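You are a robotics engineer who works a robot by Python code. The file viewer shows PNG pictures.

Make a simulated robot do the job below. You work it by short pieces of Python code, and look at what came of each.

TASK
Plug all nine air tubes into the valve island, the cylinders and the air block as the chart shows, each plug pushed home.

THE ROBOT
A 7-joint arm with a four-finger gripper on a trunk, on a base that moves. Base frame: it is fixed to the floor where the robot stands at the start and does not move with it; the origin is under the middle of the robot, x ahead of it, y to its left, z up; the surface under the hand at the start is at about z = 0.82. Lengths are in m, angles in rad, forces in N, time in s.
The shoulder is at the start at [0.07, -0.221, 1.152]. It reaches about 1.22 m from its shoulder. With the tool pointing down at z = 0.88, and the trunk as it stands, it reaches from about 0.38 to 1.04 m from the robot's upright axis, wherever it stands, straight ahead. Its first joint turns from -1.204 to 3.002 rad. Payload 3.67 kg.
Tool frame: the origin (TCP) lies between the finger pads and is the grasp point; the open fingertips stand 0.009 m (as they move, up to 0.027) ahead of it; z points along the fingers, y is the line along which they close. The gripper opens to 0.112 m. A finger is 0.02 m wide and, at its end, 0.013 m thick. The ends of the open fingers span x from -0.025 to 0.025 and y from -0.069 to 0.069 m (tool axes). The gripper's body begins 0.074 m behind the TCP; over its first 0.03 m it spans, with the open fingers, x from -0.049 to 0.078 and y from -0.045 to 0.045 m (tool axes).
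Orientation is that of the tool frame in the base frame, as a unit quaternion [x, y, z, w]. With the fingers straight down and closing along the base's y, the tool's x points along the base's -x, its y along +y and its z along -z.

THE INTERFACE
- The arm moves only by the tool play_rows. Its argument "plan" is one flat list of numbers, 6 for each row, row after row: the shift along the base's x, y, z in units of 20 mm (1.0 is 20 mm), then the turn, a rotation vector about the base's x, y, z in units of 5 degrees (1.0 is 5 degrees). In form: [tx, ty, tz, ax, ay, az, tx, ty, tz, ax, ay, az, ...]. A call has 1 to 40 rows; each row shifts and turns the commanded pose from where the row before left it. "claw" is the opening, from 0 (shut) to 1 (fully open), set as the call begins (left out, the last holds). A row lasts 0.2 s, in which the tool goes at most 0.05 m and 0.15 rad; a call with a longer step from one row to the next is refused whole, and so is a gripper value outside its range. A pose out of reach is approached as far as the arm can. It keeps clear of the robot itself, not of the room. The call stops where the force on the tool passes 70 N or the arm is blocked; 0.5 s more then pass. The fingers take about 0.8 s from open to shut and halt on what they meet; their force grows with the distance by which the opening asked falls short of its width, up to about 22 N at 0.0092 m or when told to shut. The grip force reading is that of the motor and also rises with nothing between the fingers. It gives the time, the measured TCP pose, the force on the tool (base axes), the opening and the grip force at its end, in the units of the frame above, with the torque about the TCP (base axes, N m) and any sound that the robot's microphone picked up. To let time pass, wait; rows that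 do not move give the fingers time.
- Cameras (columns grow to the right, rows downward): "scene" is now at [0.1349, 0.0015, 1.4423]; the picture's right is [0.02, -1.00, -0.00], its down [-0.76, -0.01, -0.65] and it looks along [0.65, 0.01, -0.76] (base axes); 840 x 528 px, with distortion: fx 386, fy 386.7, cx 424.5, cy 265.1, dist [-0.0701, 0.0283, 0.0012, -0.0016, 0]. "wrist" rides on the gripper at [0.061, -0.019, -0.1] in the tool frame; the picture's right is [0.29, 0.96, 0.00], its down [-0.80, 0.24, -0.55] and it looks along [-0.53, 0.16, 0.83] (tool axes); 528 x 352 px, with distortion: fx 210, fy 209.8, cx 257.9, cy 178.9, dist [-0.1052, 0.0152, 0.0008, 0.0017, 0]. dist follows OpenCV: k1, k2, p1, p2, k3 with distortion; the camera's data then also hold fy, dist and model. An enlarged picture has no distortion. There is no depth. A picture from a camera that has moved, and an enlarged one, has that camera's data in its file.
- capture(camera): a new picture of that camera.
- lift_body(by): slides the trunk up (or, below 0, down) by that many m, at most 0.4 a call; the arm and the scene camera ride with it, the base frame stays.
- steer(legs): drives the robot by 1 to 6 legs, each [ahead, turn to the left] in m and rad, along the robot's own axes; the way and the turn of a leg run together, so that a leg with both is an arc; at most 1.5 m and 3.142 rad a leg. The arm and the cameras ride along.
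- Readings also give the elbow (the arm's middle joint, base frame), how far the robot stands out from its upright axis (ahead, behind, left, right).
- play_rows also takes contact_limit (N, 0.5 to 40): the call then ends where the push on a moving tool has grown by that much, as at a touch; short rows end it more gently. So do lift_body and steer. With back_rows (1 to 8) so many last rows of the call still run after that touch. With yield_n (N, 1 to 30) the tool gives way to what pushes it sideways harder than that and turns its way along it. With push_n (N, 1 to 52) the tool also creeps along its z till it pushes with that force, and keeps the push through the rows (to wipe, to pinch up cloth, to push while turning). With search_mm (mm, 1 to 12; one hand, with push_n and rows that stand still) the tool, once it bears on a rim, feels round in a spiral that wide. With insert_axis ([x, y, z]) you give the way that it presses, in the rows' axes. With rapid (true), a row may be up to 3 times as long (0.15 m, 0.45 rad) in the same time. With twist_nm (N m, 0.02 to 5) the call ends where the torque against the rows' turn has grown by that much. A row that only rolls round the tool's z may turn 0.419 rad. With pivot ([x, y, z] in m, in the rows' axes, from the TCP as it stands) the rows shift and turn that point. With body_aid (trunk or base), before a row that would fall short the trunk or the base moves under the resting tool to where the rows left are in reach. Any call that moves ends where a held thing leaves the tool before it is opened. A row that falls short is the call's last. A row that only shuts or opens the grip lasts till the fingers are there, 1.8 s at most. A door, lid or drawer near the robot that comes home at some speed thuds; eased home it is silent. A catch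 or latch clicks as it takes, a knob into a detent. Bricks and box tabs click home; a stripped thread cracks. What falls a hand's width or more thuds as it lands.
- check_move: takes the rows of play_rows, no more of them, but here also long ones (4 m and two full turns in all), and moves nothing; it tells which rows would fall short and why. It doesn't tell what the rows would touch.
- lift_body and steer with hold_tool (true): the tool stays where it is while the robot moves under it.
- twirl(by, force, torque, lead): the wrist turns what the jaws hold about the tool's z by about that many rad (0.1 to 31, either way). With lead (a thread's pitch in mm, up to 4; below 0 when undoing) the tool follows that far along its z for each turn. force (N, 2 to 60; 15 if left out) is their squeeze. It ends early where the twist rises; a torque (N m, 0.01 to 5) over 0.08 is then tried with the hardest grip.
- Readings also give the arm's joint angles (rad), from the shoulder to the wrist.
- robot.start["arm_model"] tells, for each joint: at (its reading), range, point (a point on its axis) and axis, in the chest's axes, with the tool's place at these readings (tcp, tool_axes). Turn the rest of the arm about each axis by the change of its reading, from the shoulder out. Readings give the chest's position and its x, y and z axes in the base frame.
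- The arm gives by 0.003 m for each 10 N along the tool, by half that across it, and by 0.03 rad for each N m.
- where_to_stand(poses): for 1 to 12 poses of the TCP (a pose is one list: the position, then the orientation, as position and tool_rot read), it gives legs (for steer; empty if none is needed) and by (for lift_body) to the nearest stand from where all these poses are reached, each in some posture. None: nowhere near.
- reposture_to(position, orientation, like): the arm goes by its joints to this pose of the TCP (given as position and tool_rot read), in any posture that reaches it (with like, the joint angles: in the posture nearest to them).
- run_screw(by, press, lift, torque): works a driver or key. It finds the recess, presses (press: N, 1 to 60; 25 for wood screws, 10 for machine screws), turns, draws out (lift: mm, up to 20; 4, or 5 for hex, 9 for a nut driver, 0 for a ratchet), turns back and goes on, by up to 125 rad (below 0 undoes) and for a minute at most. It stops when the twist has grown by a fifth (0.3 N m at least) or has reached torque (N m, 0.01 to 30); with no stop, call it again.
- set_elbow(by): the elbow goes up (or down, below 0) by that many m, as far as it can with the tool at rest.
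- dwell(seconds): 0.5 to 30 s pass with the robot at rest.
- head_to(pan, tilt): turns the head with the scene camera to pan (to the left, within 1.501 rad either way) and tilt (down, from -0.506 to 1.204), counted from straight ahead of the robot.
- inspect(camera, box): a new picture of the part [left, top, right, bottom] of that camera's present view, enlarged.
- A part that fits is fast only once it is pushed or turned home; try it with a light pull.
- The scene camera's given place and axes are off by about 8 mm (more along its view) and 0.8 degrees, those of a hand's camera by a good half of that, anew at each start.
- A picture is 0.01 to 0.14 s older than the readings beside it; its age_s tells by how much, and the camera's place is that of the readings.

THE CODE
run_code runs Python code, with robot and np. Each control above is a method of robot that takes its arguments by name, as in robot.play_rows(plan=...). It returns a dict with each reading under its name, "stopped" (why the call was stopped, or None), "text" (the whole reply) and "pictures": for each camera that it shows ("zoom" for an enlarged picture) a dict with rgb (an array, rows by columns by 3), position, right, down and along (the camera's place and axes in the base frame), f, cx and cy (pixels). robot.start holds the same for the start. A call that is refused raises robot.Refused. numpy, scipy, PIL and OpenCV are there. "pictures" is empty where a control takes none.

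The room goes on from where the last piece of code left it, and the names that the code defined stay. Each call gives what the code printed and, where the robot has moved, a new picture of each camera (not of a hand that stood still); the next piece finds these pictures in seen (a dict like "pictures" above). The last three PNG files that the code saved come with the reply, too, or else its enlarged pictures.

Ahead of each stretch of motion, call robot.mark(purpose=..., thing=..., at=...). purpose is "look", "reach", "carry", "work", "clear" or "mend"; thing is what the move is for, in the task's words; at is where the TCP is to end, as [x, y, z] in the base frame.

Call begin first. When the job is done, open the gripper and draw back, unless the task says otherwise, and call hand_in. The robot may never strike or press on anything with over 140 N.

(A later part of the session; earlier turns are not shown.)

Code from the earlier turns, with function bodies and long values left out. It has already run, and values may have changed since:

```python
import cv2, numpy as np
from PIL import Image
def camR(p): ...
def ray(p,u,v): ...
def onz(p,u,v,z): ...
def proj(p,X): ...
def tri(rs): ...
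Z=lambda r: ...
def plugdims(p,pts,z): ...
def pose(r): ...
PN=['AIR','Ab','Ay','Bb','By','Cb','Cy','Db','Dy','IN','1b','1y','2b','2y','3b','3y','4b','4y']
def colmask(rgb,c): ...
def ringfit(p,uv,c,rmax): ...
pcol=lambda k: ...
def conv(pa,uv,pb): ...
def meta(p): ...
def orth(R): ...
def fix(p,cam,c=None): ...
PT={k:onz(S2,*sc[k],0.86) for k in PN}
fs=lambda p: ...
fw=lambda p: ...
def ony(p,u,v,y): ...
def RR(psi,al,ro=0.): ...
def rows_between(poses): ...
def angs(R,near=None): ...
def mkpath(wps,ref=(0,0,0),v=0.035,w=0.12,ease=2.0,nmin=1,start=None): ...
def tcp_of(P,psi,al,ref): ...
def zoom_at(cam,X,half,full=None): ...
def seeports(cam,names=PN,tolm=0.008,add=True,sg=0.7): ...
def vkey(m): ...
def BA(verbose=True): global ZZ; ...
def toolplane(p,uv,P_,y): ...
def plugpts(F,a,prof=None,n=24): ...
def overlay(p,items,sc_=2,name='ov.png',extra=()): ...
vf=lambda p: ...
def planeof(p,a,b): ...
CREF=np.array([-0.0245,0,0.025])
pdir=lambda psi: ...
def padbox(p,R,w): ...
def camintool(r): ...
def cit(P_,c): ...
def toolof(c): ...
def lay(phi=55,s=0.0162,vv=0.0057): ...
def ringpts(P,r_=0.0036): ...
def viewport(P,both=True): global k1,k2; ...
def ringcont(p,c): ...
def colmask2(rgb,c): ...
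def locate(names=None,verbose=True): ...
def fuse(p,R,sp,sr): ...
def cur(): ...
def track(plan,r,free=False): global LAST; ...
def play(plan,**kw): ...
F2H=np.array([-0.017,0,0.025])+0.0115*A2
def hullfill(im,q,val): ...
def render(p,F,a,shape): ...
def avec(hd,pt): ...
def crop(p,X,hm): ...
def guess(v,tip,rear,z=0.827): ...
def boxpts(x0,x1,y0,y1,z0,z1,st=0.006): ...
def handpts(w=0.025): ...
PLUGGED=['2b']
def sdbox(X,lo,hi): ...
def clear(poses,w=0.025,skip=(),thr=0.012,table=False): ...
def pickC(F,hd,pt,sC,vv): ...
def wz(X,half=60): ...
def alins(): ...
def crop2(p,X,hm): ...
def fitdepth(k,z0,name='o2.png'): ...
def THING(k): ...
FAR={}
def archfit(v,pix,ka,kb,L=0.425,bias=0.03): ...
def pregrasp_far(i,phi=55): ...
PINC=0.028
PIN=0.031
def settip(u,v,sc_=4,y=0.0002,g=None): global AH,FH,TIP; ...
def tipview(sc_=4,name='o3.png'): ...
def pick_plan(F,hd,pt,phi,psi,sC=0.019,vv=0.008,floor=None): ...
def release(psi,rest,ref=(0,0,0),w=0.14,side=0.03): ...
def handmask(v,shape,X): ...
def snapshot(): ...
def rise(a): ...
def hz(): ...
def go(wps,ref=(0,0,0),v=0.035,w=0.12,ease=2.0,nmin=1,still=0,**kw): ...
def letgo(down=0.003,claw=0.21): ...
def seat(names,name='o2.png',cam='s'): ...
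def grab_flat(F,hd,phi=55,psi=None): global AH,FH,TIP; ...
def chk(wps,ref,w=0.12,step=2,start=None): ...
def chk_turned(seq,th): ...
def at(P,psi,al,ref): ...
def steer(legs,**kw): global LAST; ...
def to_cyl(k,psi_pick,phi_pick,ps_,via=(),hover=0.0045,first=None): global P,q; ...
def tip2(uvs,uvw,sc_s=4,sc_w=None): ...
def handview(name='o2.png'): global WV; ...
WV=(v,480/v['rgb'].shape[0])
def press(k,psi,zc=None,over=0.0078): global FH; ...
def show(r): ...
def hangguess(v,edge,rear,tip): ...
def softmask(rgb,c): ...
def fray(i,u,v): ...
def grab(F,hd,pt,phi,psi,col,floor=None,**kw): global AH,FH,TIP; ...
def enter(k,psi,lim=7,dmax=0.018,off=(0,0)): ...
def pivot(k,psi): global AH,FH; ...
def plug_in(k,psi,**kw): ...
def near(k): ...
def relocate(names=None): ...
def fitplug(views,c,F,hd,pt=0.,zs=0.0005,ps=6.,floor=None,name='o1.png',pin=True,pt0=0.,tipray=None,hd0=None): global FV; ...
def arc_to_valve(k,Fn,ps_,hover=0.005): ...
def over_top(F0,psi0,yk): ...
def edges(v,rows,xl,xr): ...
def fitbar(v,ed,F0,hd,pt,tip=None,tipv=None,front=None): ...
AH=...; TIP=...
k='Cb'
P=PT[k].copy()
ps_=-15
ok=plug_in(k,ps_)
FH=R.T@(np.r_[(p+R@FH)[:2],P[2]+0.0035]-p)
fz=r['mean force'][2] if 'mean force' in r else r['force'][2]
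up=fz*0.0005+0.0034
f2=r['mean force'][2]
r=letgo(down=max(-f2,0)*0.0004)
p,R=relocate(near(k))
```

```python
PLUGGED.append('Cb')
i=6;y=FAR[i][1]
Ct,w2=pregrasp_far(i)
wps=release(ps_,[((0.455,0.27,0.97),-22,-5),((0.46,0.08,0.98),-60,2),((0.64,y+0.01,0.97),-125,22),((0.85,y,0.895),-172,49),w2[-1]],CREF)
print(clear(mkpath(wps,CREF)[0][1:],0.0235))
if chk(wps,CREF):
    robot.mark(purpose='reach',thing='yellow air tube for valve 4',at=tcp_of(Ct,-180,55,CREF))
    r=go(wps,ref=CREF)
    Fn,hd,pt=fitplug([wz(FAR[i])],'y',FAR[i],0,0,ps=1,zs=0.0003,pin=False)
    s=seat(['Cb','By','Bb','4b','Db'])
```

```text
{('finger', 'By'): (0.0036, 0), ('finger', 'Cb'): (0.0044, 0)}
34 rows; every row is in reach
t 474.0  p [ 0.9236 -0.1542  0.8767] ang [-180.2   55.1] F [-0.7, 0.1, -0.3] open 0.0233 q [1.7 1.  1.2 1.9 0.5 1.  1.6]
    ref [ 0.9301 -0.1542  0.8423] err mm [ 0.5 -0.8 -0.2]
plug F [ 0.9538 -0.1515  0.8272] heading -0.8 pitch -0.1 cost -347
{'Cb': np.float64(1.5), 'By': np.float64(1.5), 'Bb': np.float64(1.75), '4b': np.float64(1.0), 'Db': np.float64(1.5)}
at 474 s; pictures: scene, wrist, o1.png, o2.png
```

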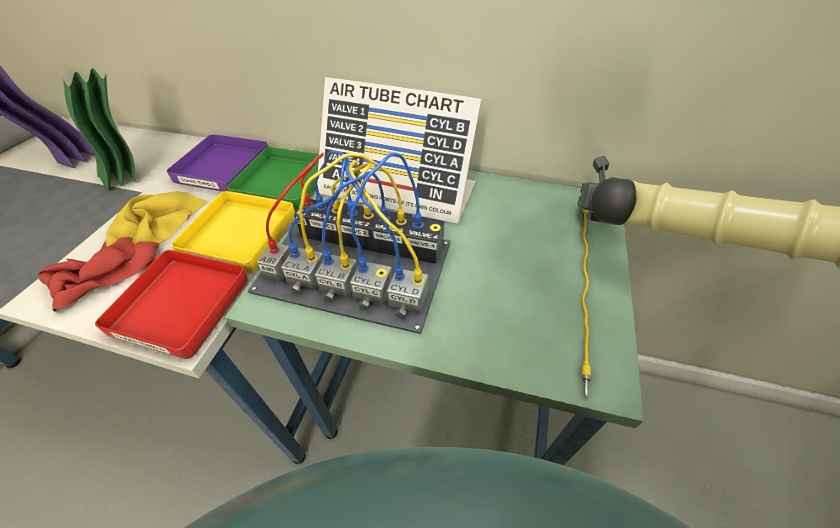

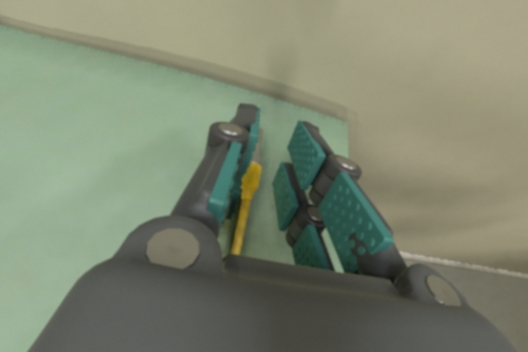

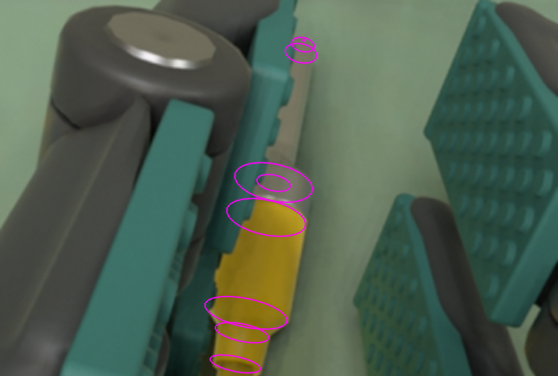

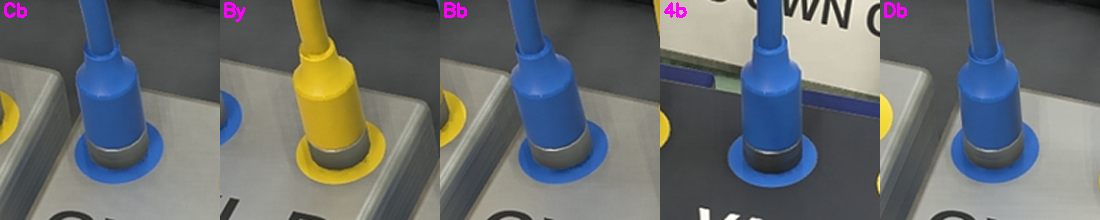

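```python
ok=grab_flat(Fn,0);print(ok)
if ok:
    k='4y';P=PT[k].copy();ps_=-245
    wps=arc_to_valve(k,Fn,ps_,hover=0.008)
    print(clear(mkpath(wps,TIP)[0][2:],0.014))
    if chk(wps,TIP):
        robot.mark(purpose='carry',thing=THING(k),at=tcp_of(P+[0,0,0.008],ps_,-35,TIP))
        r=go(wps,ref=TIP);q=tipview();handview();print(near(k))
```

```text
t 476.0 stopped in row 7: the force on the tool changed by p [ 0.9305 -0.1519  0.8556] ang [-179.8   55.1] F [-0.3, 1.3, 2.2] open 0.0233 q [1.6 1.  1.2 1.9 0.4 1.  1.6]
    ref [ 0.937  -0.1519  0.8212] err mm [ 0.5 -0.4  4.1]
C [ 0.937  -0.1519  0.8212] FH [-0.0102 -0.0002  0.0355]
t 476.5  p [ 0.9308 -0.1523  0.8556] ang [-179.8   55.1] F [0.0, 0.08, 1.79] open 0.0137 q [1.6 1.  1.2 1.9 0.4 1.  1.6]
True
{}
22 rows; every row is in reach
t 481.1  p [0.708  0.1466 0.9614] ang [-245.2  -35.1] F [0.2, -0.2, 0.5] open 0.0137 q [1.7 0.7 1.4 1.8 2.1 1.  2.3]
    ref [0.6959 0.1727 0.9071] err mm [-0.2 -0.5 -0.4]
pred [259. 313.] radius px 34.9
['Cy', 'Db', 'Dy', '2y', '3b', '3y', '4b']
at 482 s; pictures: scene, wrist, o3.png, o2.png
```

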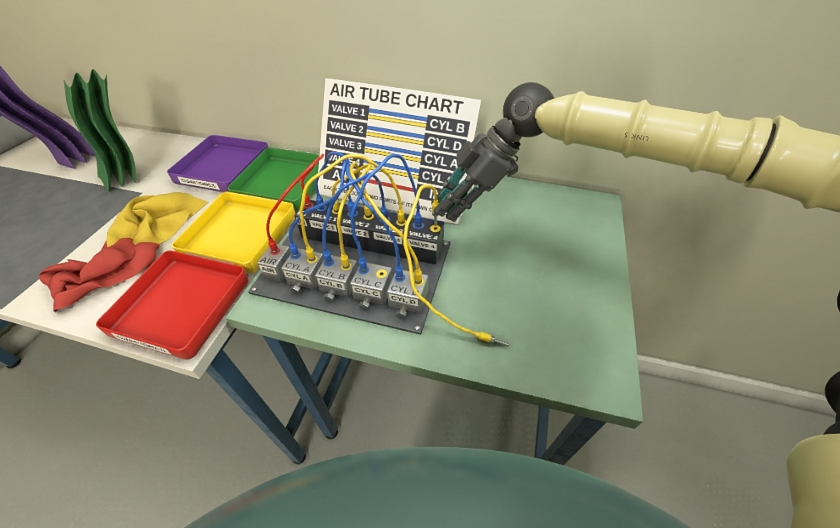

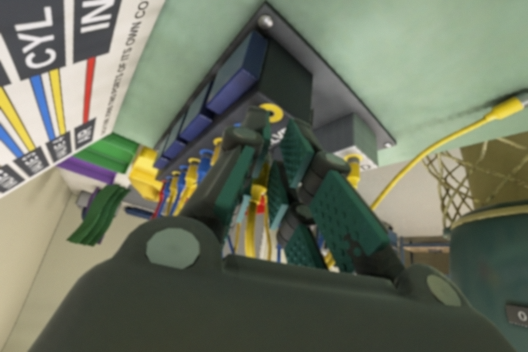

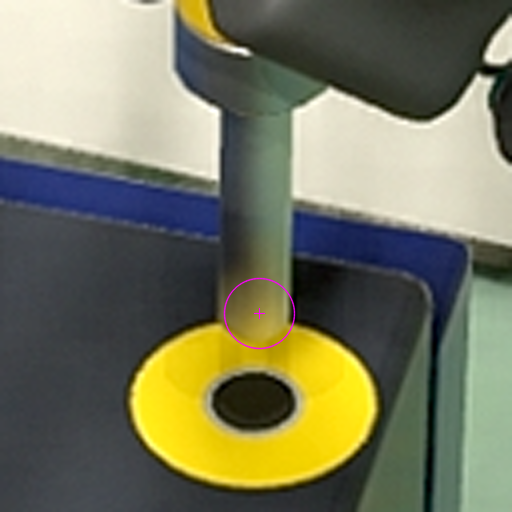

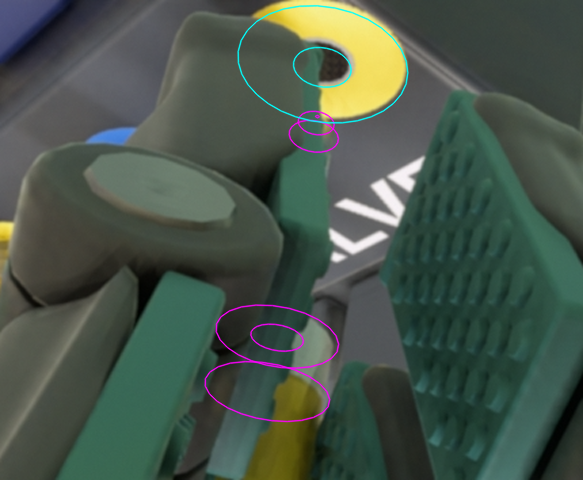

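```python
settip(254,308,4,y=-0.0011)
_reloc=relocate
relocate=lambda names=None: cur()
try: ok=plug_in(k,ps_)
finally: relocate=_reloc
print(ok,PLUGGED)
v=fs(zoom_at('s',np.array([0.52,0.03,0.83]),90));Image.fromarray(v['rgb']).save('o1.png')
v2=fs(zoom_at('s',np.array([0.62,0.2,0.92]),200));Image.fromarray(v2['rgb']).save('o3.png')
```

```text
grip-to-tip 0.0461 moved [-0.2 -0.9  0.3]
FH [-0.0102 -0.0011  0.0357] alpha -34.7 pin depth free mm 18.8 tip-port [0.5 0.1 7.5]
t 483.4 stopped in row 6: the force on the tool changed by p [0.7075 0.1488 0.9512] ang [-244.9  -34.7] F [0.8, -2.7, 1.9] open 0.0137 q [1.7 0.7 1.4 1.8 2.1 1.  2.3]
tip vs port [ 0.3  2.2 -2.9]
NOT ENTERED
False ['2b', 'Db', 'Dy', '2y', '1y', 'By', '1b', 'Bb', 'IN', 'AIR', '3b', 'Ab', '3y', 'Ay', '4b', 'Cb']
at 483 s; pictures: scene, wrist, o1.png, o3.png
```

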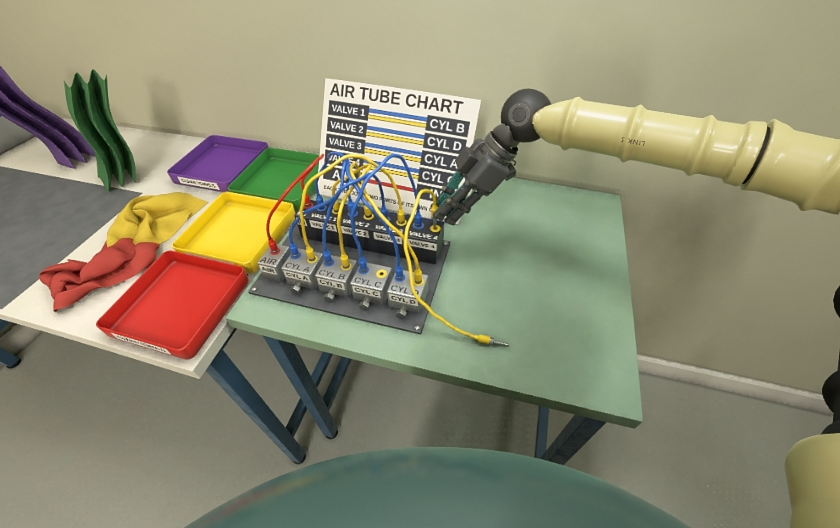

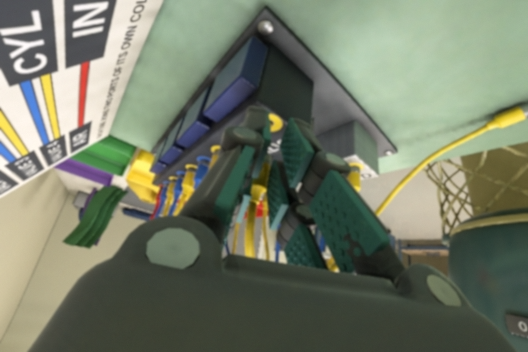

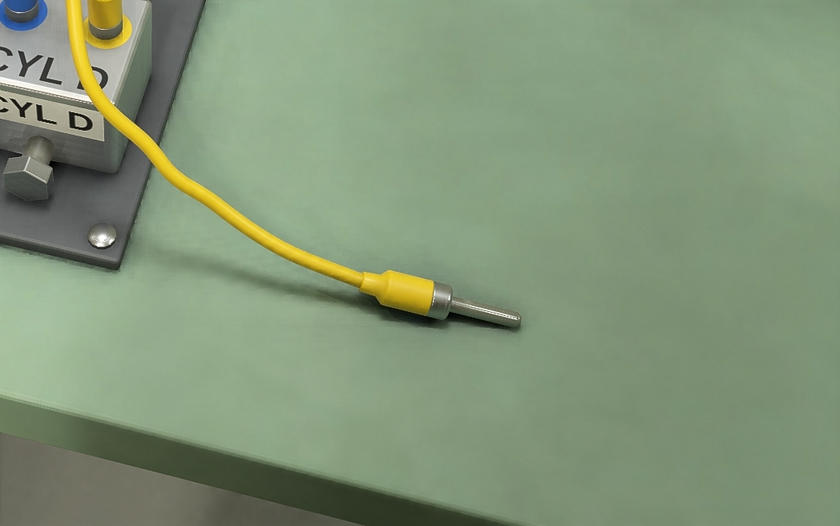

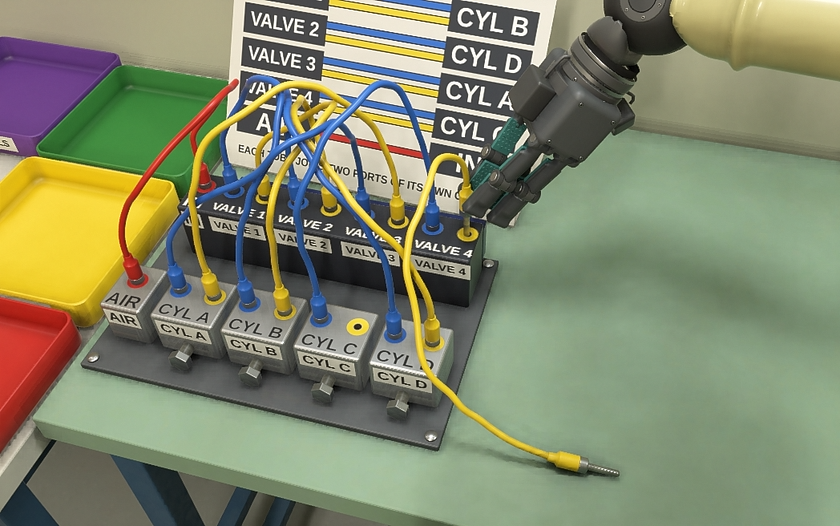

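```python
q=tipview(5);handview()
p,R=cur();print(np.round((p+R@TIP-P)*1000,1))
```

```text
pred [318. 382.] radius px 43.2
[ 0.3  2.2 -2.9]
at 483 s; pictures: o3.png, o2.png
```

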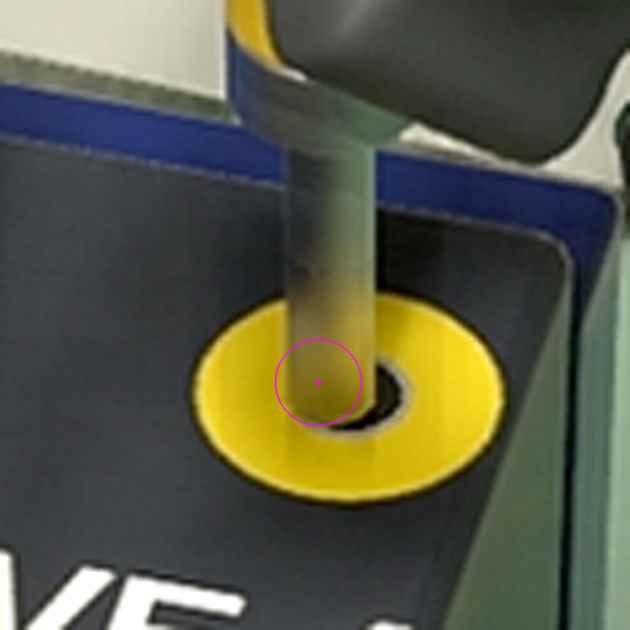

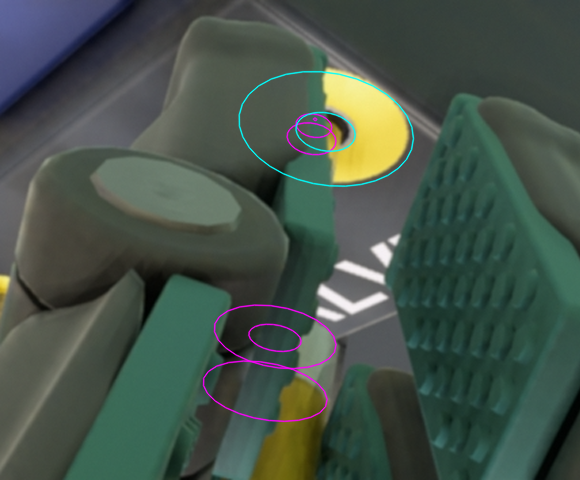

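```python
rows=[0,-0.0018/0.02,0.0003/0.02,0,0,0]+[0,-0.0003/0.02,-0.002/0.02,0,0,0]+[0,0,-0.004/0.02,0,0,0]*3
r=play(rows,contact_limit=9)
p,R=cur();print(np.round((p+R@TIP-P)*1000,1));q=tipview(4)
```

```text
t 484.8  p [0.7074 0.147  0.938 ] ang [-245.   -34.9] F [1.4, 2.1, 3.8] open 0.0137 q [1.6 0.7 1.4 1.8 2.1 1.  2.3]
[  0.2   0.5 -16. ]
pred [252. 300.] radius px 34.2
at 485 s; pictures: scene, wrist, o3.png
```

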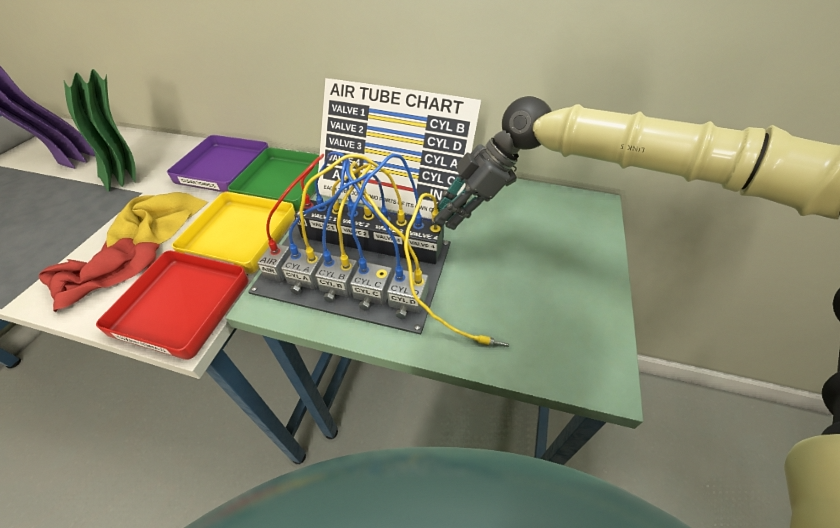

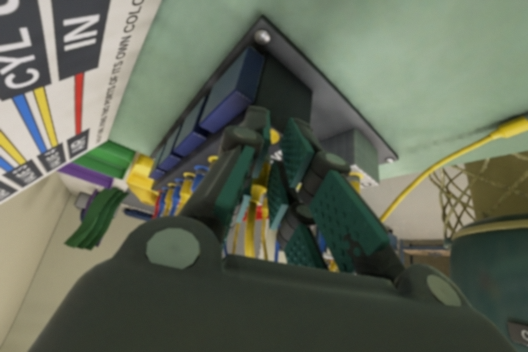

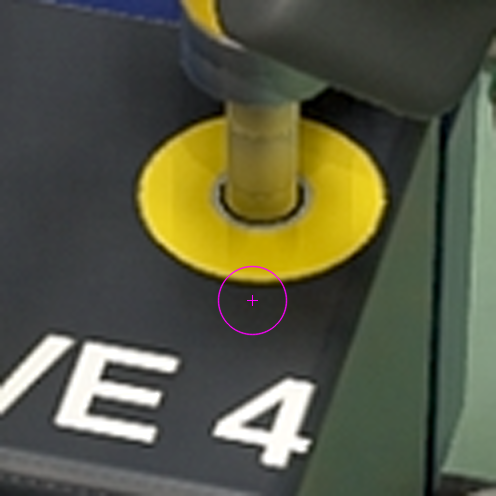

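```python
relocate=lambda names=None: cur()
try:
    zc,sc=pivot(k,ps_);p,R=cur();ex=(p+R@FH-PT[k])[2];print(zc,sc,ex)
    ok=abs(zc-ex)<0.0035 and press(k,ps_,zc)
finally: relocate=_reloc
print(ok,PLUGGED)
v=fs(zoom_at('s',np.array([0.52,0.03,0.83]),90));Image.fromarray(v['rgb']).save('o1.png')
```

```text
t 486.9  p [0.7039 0.1528 0.9458] ang [-244.9   -9.9] F [0.5, 0.2, -0.1] open 0.0178 q [1.8 0.6 1.3 1.8 1.9 1.2 2.5]
    ref [0.6949 0.1718 0.9296] err mm [-1.2 -1.4 -2.5]
plug collar above port mm 16.0 score -0.83 expected 15.5
0.016 -0.83281785 0.013047909259490731
t 487.9  p [0.7039 0.1528 0.9457] ang [-244.9   -9.9] F [0.56, 0.32, 0.14] open 0.0139 q [1.8 0.6 1.3 1.8 1.9 1.2 2.5]
t 489.7  p [0.7047 0.1538 0.929 ] ang [-245.   -10.2] F [0.44, -1.4, 17.14] open 0.0131 q [1.8 0.6 1.2 1.8 1.8 1.2 2.5] heard: snap
    ref [0.6958 0.173  0.8989] err mm [-0.3 -0.2  7.2]
t 490.6  p [0.7055 0.1543 0.9292] ang [-244.9   -9.6] F [-0.16, -1.44, -2.53] open 0.0131 q [1.8 0.6 1.2 1.8 1.8 1.2 2.5]
push N 17.14 pull N -2.53 collar mm -0.6 -0.6
t 491.5  p [0.7057 0.1536 0.9326] ang [-244.9   -9.7] F [-0.45, -0.04, 0.15] open 0.0237 q [1.8 0.6 1.2 1.8 1.8 1.2 2.5]
plug collar above port mm 0.0 score -0.27 expected 0.0
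False ['2b', 'Db', 'Dy', '2y', '1y', 'By', '1b', 'Bb', 'IN', 'AIR', '3b', 'Ab', '3y', 'Ay', '4b', 'Cb']
at 492 s; pictures: scene, wrist, o2.png, o1.png
```

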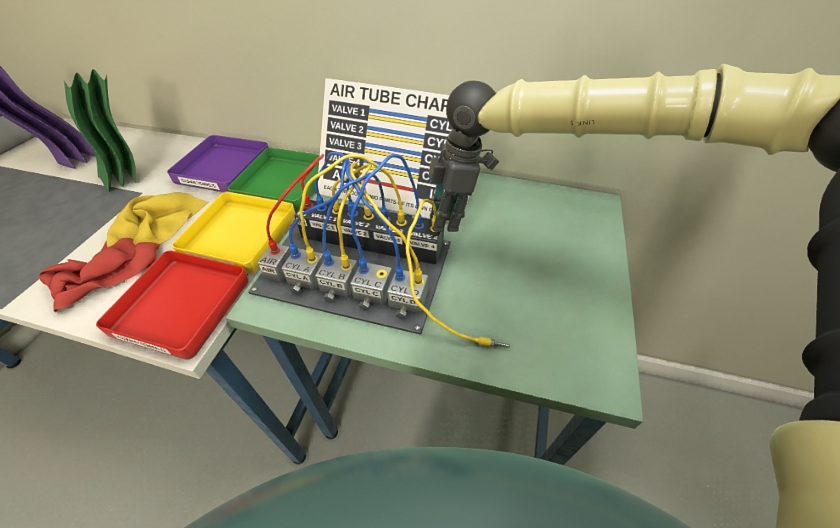

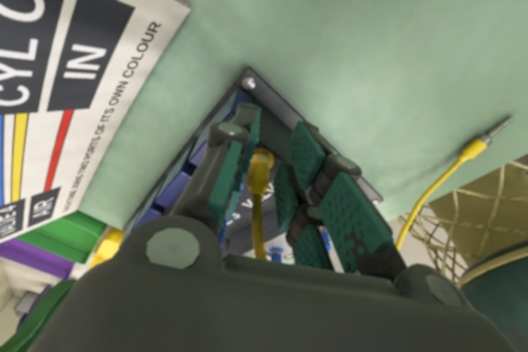

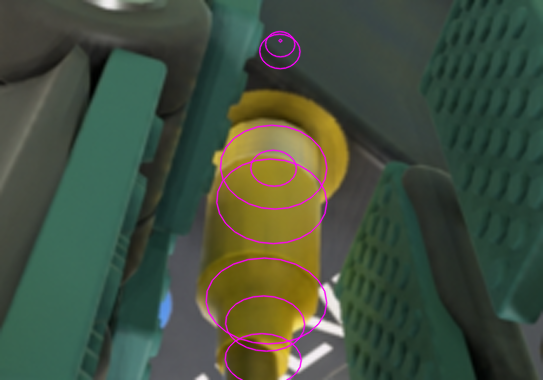

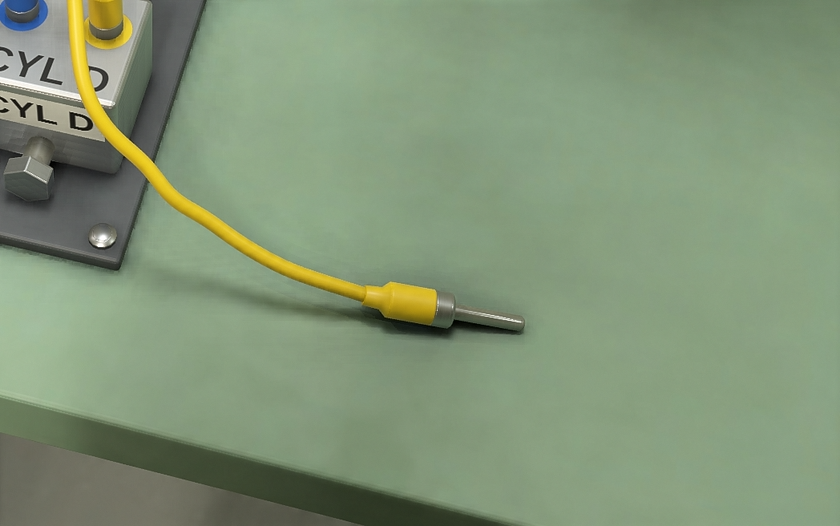

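```python
PLUGGED.append('4y')
F,hd=guess(v,(524,324),(366,295),z=0.830);print(F,hd)
Fn,hd,pt=fitplug([v],'y',F,hd,12,pt0=12)
am=robot.start['arm_model'];print([j['range'] for j in (am['joints'] if 'joints' in am else am)] if not isinstance(am,str) else am)
for psi in (70,80,90,100):
    phi=39
    Ct,vv_,F2,a2=pick_plan(Fn,hd,pt,phi,psi)
    wps=release(-245,[((0.725,0.08,1.0),-180,0),((0.60,-0.02,0.98),-55,12),(Ct+[.01,-.012,.08],psi-22,28),(Ct+0.012*vv_+[0,0,.018],psi,phi)],CREF)
    print(psi,clear(mkpath(wps,CREF,w=0.14)[0][2:],0.03),chk(wps+[(Ct,psi,phi)],CREF))
    R=RR(psi,phi);p=Ct-R@CREF;print([np.round(p-d*R[:,2],3) for d in (0.1,0.15,0.2,0.25)])
```

```text
len 0.06276731171556718
[0.5011 0.0132 0.83  ] -87.03330660394568
plug F [0.5018 0.0146 0.8287] heading -79.1 pitch 11.8 cost -344
Traceback (most recent call last):
  File "code157", line 4, in <module>
    am=robot.start['arm_model'];print([j['range'] for j in (am['joints'] if 'joints' in am else am)] if not isinstance(am,str) else am)
                                       ~^^^^^^^^^
TypeError: string indices must be integers, not 'str'
at 492 s; pictures: o1.png
```

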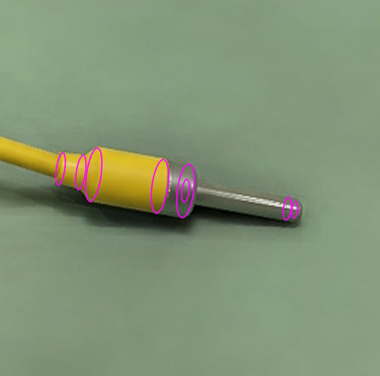

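```python
print(am['range'] if 'range' in am else am)
for psi in (75,85,95,101):
    phi=39
    Ct,vv_,F2,a2=pick_plan(Fn,hd,pt,phi,psi)
    wps=release(-245,[((0.725,0.08,1.0),-180,0),((0.60,-0.03,0.98),-50,12),(Ct+[.01,-.015,.08],psi-22,28),(Ct+0.012*vv_+[0,0,.018],psi,phi)],CREF)
    print(psi,clear(mkpath(wps,CREF,w=0.14)[0][2:],0.03),chk(wps+[(Ct,psi,phi)],CREF))
    R=RR(psi,phi);p=Ct-R@CREF;print([np.round(p-d*R[:,2],3) for d in (0.1,0.15,0.2,0.25)])
```

```text
[[-1.15192, 2.96706], [-0.40143, 2.56563], [-2.56563, 2.56563], [0.03491, 2.51327], [-2.86234, 2.86234], [-2.00713, 2.00713], [-3.00197, 3.00197]]
54 rows; every row is in reach
75 {} True
[array([0.515, 0.092, 0.937]), array([0.523, 0.122, 0.976]), array([0.531, 0.153, 1.015]), array([0.539, 0.183, 1.054])]
55 rows; every row is in reach
85 {} True
[array([0.504, 0.094, 0.937]), array([0.507, 0.125, 0.976]), array([0.509, 0.157, 1.015]), array([0.512, 0.188, 1.054])]
56 rows; every row is in reach
95 {} True
[array([0.493, 0.094, 0.937]), array([0.49 , 0.125, 0.976]), array([0.488, 0.157, 1.015]), array([0.485, 0.188, 1.054])]
57 rows; every row is in reach
101 {} True
[array([0.487, 0.093, 0.937]), array([0.481, 0.124, 0.976]), array([0.475, 0.155, 1.015]), array([0.469, 0.186, 1.054])]
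at 492 s; pictures: scene, wrist
```

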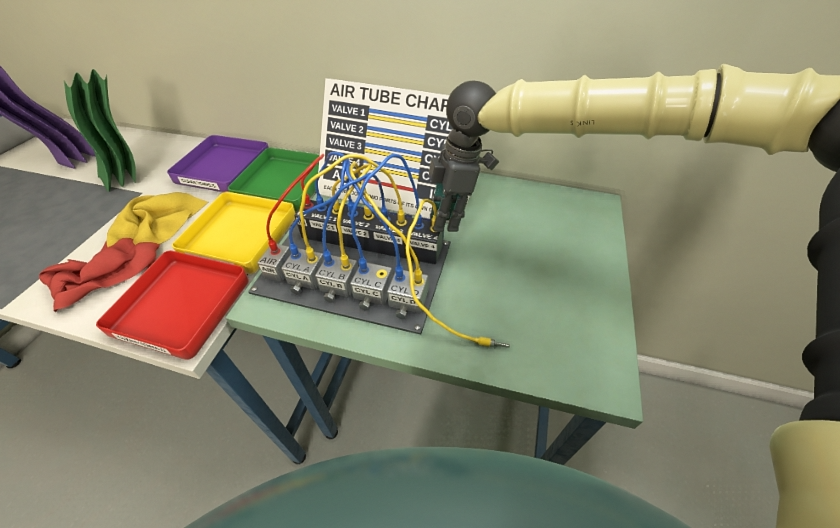

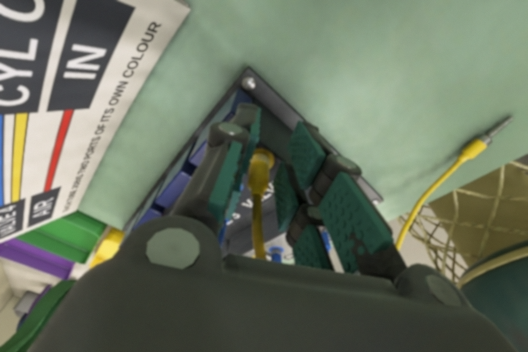

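```python
psi=92;phi=39
Ct,vv_,F2,a2=pick_plan(Fn,hd,pt,phi,psi)
wps=release(-245,[((0.725,0.08,1.0),-180,0),((0.60,-0.03,0.98),-50,12),(Ct+[.01,-.015,.08],psi-22,28),(Ct+0.012*vv_+[0,0,.018],psi,phi)],CREF)
robot.mark(purpose='reach',thing='free plug of the yellow air tube from valve 4',at=tcp_of(Ct,psi,phi,CREF))
r=go(wps,ref=CREF,w=0.14,claw=0.23)
k1=wz(Fn);k2=fs(zoom_at('s',Fn,90))
Fn,hd,pt=fitplug([k1,k2],'y',Fn,hd,pt,pt0=12)
s=seat(['4y','4b','Dy'])
```

```text
t 502.0  p [0.4976 0.0284 0.8893] ang [92.3 38.7] F [0.1, 0.3, -0.7] open 0.0258 q [ 1.8  0.4  1.1  2.2  1.8  1.8 -2.8]
    ref [0.4976 0.0319 0.8545] err mm [-0.8 -0.1 -0.1]
plug F [0.504  0.0144 0.828 ] heading -78.0 pitch 10.1 cost -386
{'4y': np.float64(21.75), '4b': np.float64(21.75), 'Dy': np.float64(21.75)}
at 502 s; pictures: scene, wrist, o1.png, o2.png
```

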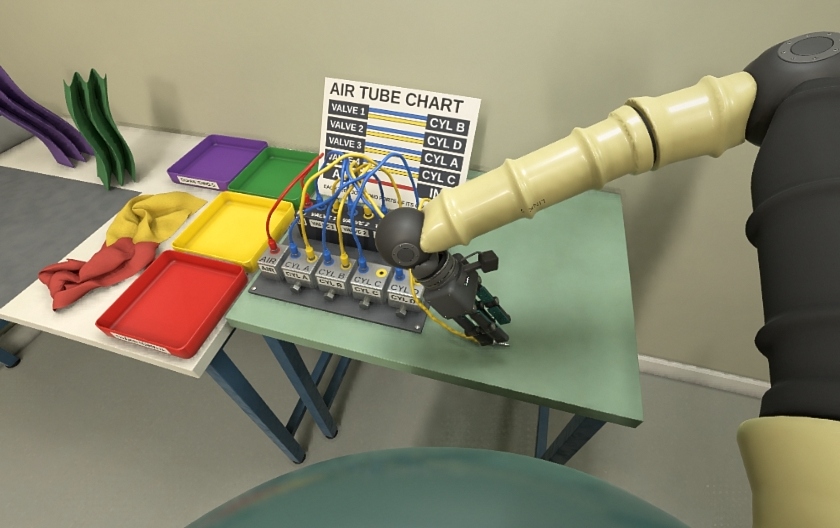

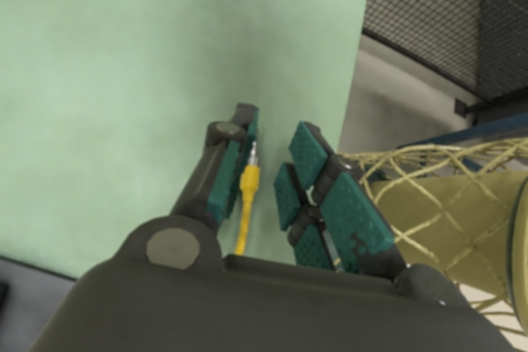

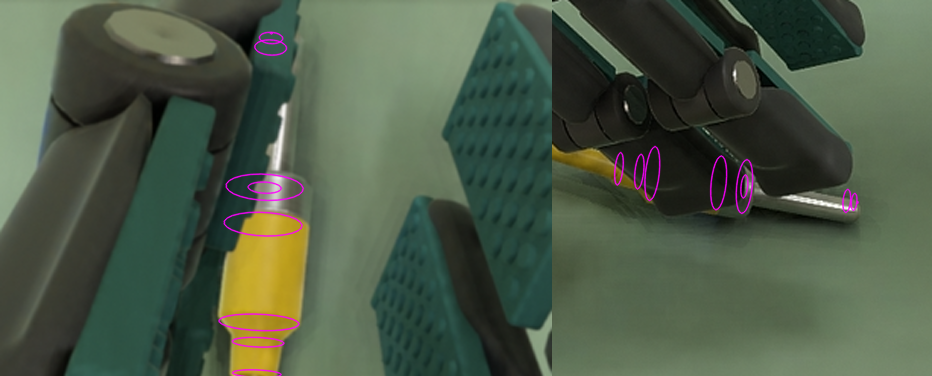

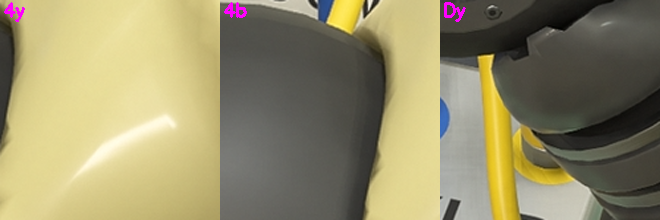

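```python
Fn=np.array([0.5031,0.0145,0.8284]);hd=-80;pt=11.5
ok=grab(Fn,hd,pt,phi,psi,'y');print(ok)
k='Cy';P=PT[k].copy();ps_=-13
q=tipview(3);handview()
```

```text
t 503.8  p [0.4999 0.0314 0.859 ] ang [91.9 39. ] F [-0.6, 0.1, -0.2] open 0.0258 q [ 1.8  0.4  1.1  2.2  1.8  1.8 -2.8]
    ref [0.4998 0.0347 0.8241] err mm [-0.2  0.2 -0.2]
plug shift along, across mm 0 0
FH [-0.0059 -0.0002  0.0346] alpha -39.45111003409782
t 504.6  p [0.5001 0.0316 0.8591] ang [91.9 39.1] F [-0.04, -0.13, 0.16] open 0.0141 q [ 1.8  0.4  1.1  2.2  1.8  1.8 -2.8]
True
pred [272. 233.] radius px 29.2
at 505 s; pictures: scene, wrist, o1.png, o3.png, o2.png
```

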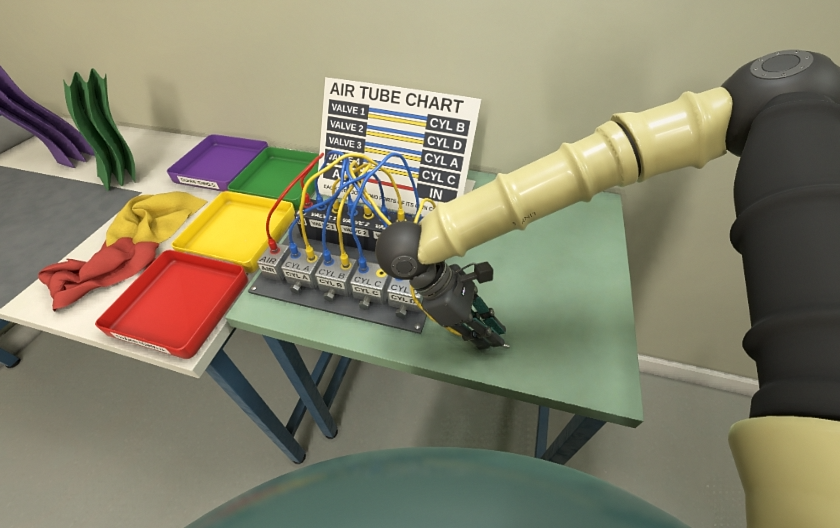

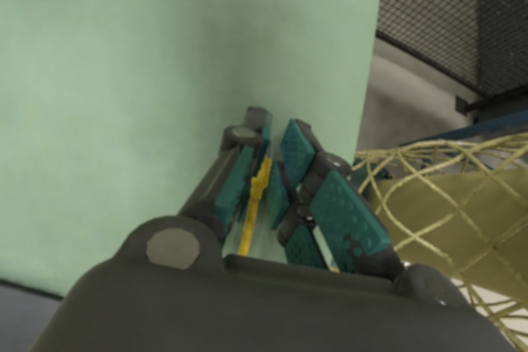

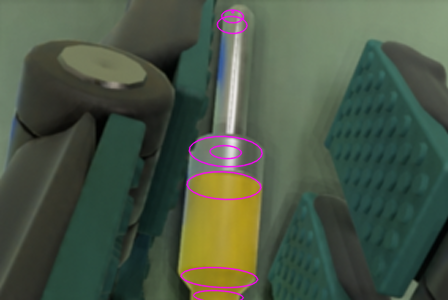

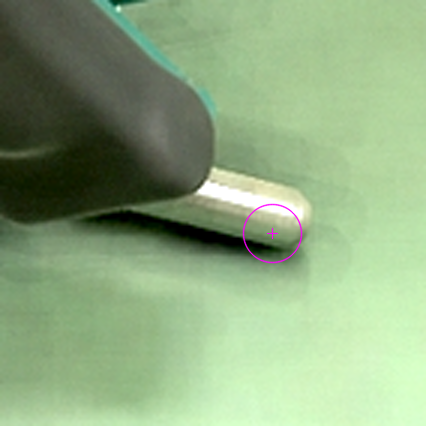

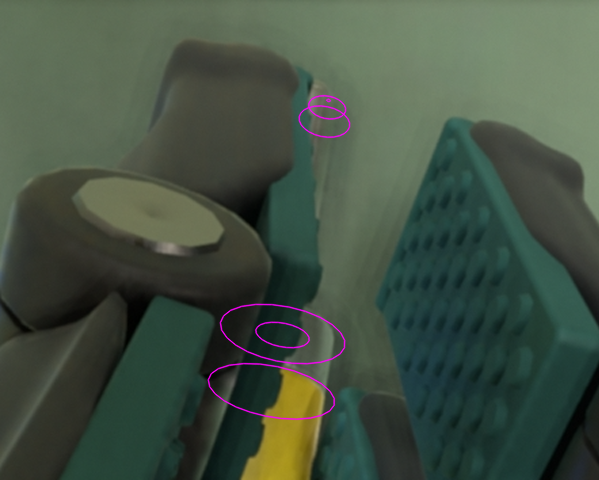

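```python
t=tip2((283,216),(311,108),3);print(t,FH+PINC*AH)
g=FH-0.018*AH;t[1]=-0.0018;g[1]=t[1];AH=(t-g)/np.linalg.norm(t-g);FH=t-PINC*AH;TIP=FH+PIN*AH;al=alins();print(FH,al,np.linalg.norm(t-g))
w1=[(Fn+[-0.003,0.004,0.04],psi,40),(np.array([0.485,0.05,1.02]),70,44),(np.array([0.475,0.14,1.125]),30,38),(np.array([0.47,0.225,1.115]),-4,16),(np.array([0.485,0.252,1.04]),-14,-10)]
w2=[(P+[-0.045,0.002,0.06],ps_,al+8),(P+[-0.028,0,0.028],ps_,al+2),(P+[-0.003,0,0.019],ps_,al),(P+[-0.001,0,0.009],ps_,al)]
wps=[(np.array(x)+RR(a,b)@(TIP-FH),a,b) for x,a,b in w1]+w2
print(clear(mkpath(wps,TIP,v=0.03)[0][2:],0.014))
if abs(al+39)<5 and chk(wps,TIP):
    robot.mark(purpose='carry',thing=THING(k),at=tcp_of(P+[0,0,0.009],ps_,al,TIP))
    r=go(wps,ref=TIP,v=0.03);p,R=relocate(near(k));q=tipview();handview()
```

```text
tip centre [ 0.0129 -0.0021  0.0564] vs port [ -62.8 -260.9  -56. ] miss mm 0.0
[ 0.0129 -0.0021  0.0564] [ 0.0119 -0.0002  0.0562]
[-0.0052 -0.0018  0.035 ] -40.219194257251075 0.046803577468152294
{('finger', 'Cb'): (0.0099, 29)}
31 rows; every row is in reach
t 511.8  p [0.5412 0.2549 0.943 ] ang [-13.1 -40.1] F [0.5, 0.2, 0.0] open 0.0141 q [ 2.4 -0.2  0.8  2.1  1.5  1.1 -0.6]
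    ref [0.5666 0.2472 0.8885] err mm [1.1 0.1 0.1]
rings ['Cb', 'Db', 'By', 'Dy', 'Bb', 'Ay'] corr mm [0.3 0.3 0.8] mrad [-0.4 -0.5  1.8] r 10.32 rms 0.24
pred [284. 328.] radius px 37.7
at 512 s; pictures: scene, wrist, o3.png, o2.png
```

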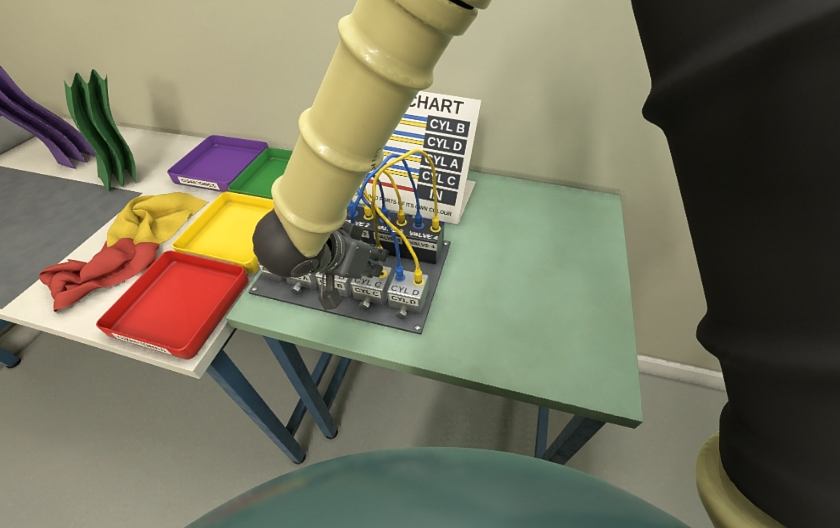

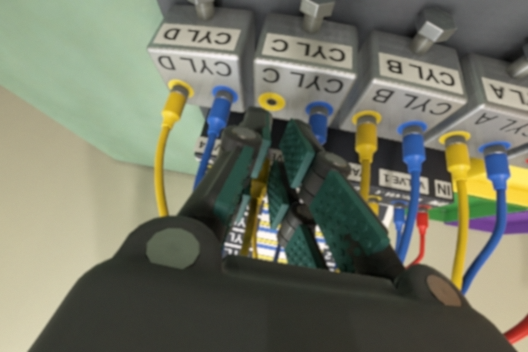

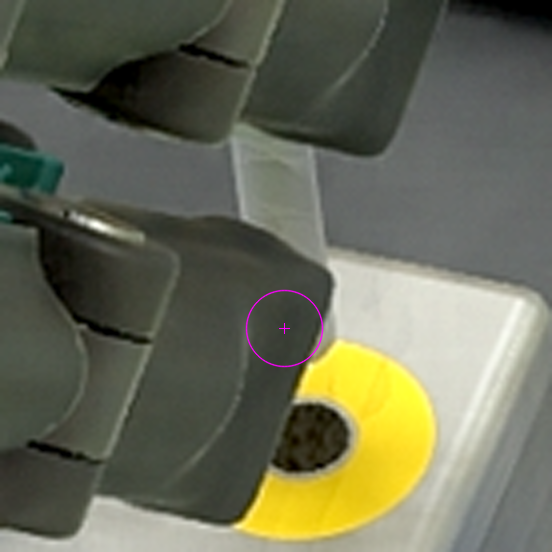

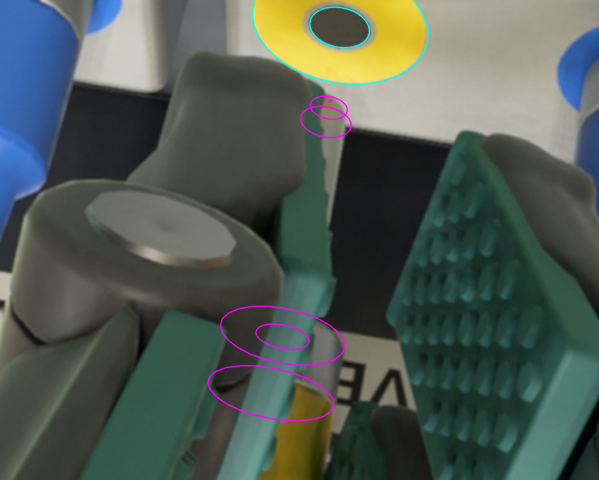

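```python
t=tip2((299,329),(321,120));print(t,FH+PINC*AH)
p,R=cur()
for y in (-0.0018,-0.0022,-0.0026,-0.003):
    tt=toolplane(q,((299+.5)/4-.5,(329+.5)/4-.5),(p,R),y);print(y,tt,(proj(WV[0],p+R@tt)[0]+.5)*WV[1]-.5,np.round((p+R@tt-P)*1000,1))
print('port in q',(proj(q,P)[0]+.5)*4-.5)
```

```text
tip centre [ 0.0126 -0.0022  0.058 ] vs port [ 1.8 -0.1 11.7] miss mm 0.2
[ 0.0126 -0.0022  0.058 ] [ 0.0129 -0.0018  0.0564]
-0.0018 [ 0.0127 -0.0018  0.0591] [323.9634 115.9657] [ 2.5  0.2 10.7]
-0.0022 [ 0.0127 -0.0022  0.0582] [320.8727 117.8727] [ 1.9 -0.1 11.5]
-0.0026 [ 0.0126 -0.0026  0.0574] [317.7521 119.7981] [ 1.3 -0.4 12.2]
-0.003 [ 0.0125 -0.003   0.0565] [314.6012 121.7422] [ 0.7 -0.7 12.9]
port in q [302.6866 438.4498]
at 512 s; pictures: none, as the robot has not moved
```

```python
settip(299,329,4,y=-0.0024)
ok=plug_in(k,ps_);print(ok,PLUGGED)
```

```text
grip-to-tip 0.0469 moved [-0.3 -0.6  1.4]
FH [-0.005  -0.0024  0.036 ] alpha -38.9 pin depth free mm 19.9 tip-port [ 1.6 -0.3  8.8]
t 514.1 stopped in row 7: the force on the tool changed by p [0.5397 0.2548 0.9206] ang [-13.1 -38.9] F [-1.6, -1.2, -3.8] open 0.014 q [ 2.4 -0.2  0.8  2.1  1.5  1.  -0.6]
rings ['Db', 'By', 'Dy', 'Bb'] corr mm [0.8 0.8 0.7] mrad [-0.7  4.5 -2. ] r 10.49 rms 0.33
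tip vs port [ -1.1  -0.  -14.3]
t 515.6  p [0.5462 0.252  0.9299] ang [-12.9 -10.3] F [-1.0, 0.5, 0.9] open 0.0168 q [ 2.2  0.1  0.9  2.   1.8  0.9 -1. ]
    ref [0.5669 0.2473 0.9139] err mm [0.3 0.2 0.2]
plug collar above port mm 17.0 score -0.85 expected 17.2
t 516.1  p [0.546  0.2518 0.9306] ang [-12.8 -10.2] F [-1.6, 0.58, 0.39] open 0.0142 q [ 2.2  0.1  0.9  2.   1.9  0.9 -1. ]
t 518.3  p [0.5453 0.2529 0.9137] ang [-13.3 -11.2] F [-3.95, -0.15, 18.44] open 0.0142 q [ 2.2  0.1  0.9  2.   1.8  0.9 -1. ] heard: snap
    ref [0.5665 0.248  0.8806] err mm [-0.   0.9  9. ]
t 519.2  p [0.5468 0.2525 0.9146] ang [-13.1  -9.7] F [-3.59, 1.6, -3.52] open 0.0142 q [ 2.2  0.1  0.9  2.   1.8  0.9 -1. ]
push N 18.44 pull N -3.52 collar mm 1.2 1.5
t 520.1  p [0.5471 0.2528 0.9167] ang [-13.2  -9.8] F [-1.83, 0.2, -1.1] open 0.0239 q [ 2.2  0.1  0.9  2.   1.8  0.9 -1. ]
rings ['Dy', 'Bb', 'Ay'] corr mm [0.1 0.2 0.8] mrad [ 2.2 -0.1  0.1] r 10.4 rms 0.19
plug collar above port mm 2.0 score -0.86 expected 0.0
True ['2b', 'Db', 'Dy', '2y', '1y', 'By', '1b', 'Bb', 'IN', 'AIR', '3b', 'Ab', '3y', 'Ay', '4b', 'Cb', '4y', 'Cy']
at 520 s; pictures: scene, wrist, o2.png
```

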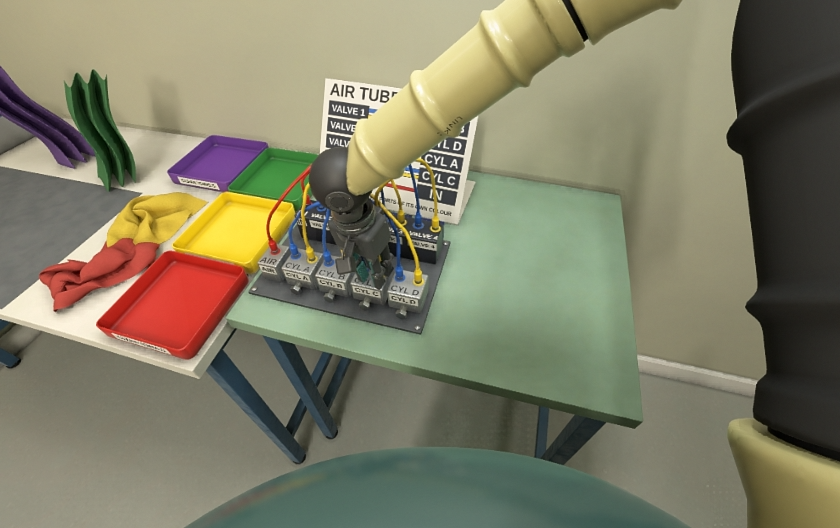

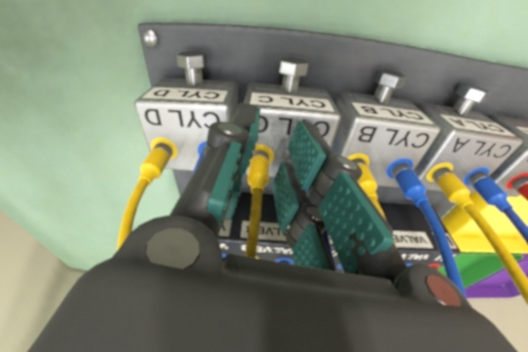

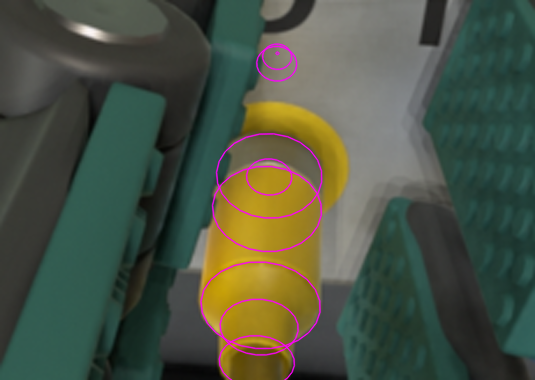

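```python
wps=release(ps_,[((0.47,0.245,0.965),-16,-6)],CREF)
w2=[((0.455,0.13,0.99),-28,-2),((0.50,-0.07,1.0),-45,0)]
print(clear(mkpath(wps+w2,CREF)[0][1:],0.0239))
if chk(wps+w2,CREF):
    robot.mark(purpose='clear',thing='plugged air tubes',at=tcp_of(np.array(w2[-1][0]),-45,0,CREF))
    r=go(wps,ref=CREF,v=0.03);r=go(w2,ref=CREF,claw=1.0)
    s=seat(PN,name='o2.png')
    v2=fs(zoom_at('s',np.array([0.63,0.32,0.95]),130));Image.fromarray(v2['rgb']).save('o3.png')
```

```text
{('finger', 'Db'): (0.0057, 0), ('finger', 'Cb'): (0.0029, 0), ('finger', 'Cy'): (0.0038, 0)}
17 rows; every row is in reach
t 522.0  p [0.4443 0.2515 0.9864] ang [-15.9  -6.2] F [-0.5, 0.2, -0.5] open 0.0239 q [ 2.3  0.1  1.1  2.1  2.   1.  -0.9]
    ref [0.4703 0.244  0.9642] err mm [ 0.3 -1.  -0.8]
t 524.9  p [ 0.484  -0.0509  1.022 ] ang [-45.    0.2] F [-0.5, -0.8, 0.0] open 0.112 q [ 2.6  0.8  0.7  2.5  2.   1.1 -0.8]
    ref [ 0.5012 -0.0683  0.997 ] err mm [ 1.2  1.7 -3. ]
{'AIR': np.float64(1.25), 'Ab': np.float64(1.5), 'Ay': np.float64(1.75), 'Bb': np.float64(1.75), 'By': np.float64(1.5), 'Cb': np.float64(1.5), 'Cy': np.float64(1.75), 'Db': np.float64(1.25), 'Dy': np.float64(2.0), 'IN': np.float64(1.0), '1b': np.float64(1.5), '1y': np.float64(0.75), '2b': np.float64(1.5), '2y': np.float64(1.25), '3b': np.float64(1.75), '3y': np.float64(1.0), '4b': np.float64(1.0), '4y': np.float64(1.0)}
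at 525 s; pictures: scene, wrist, o2.png, o3.png
```

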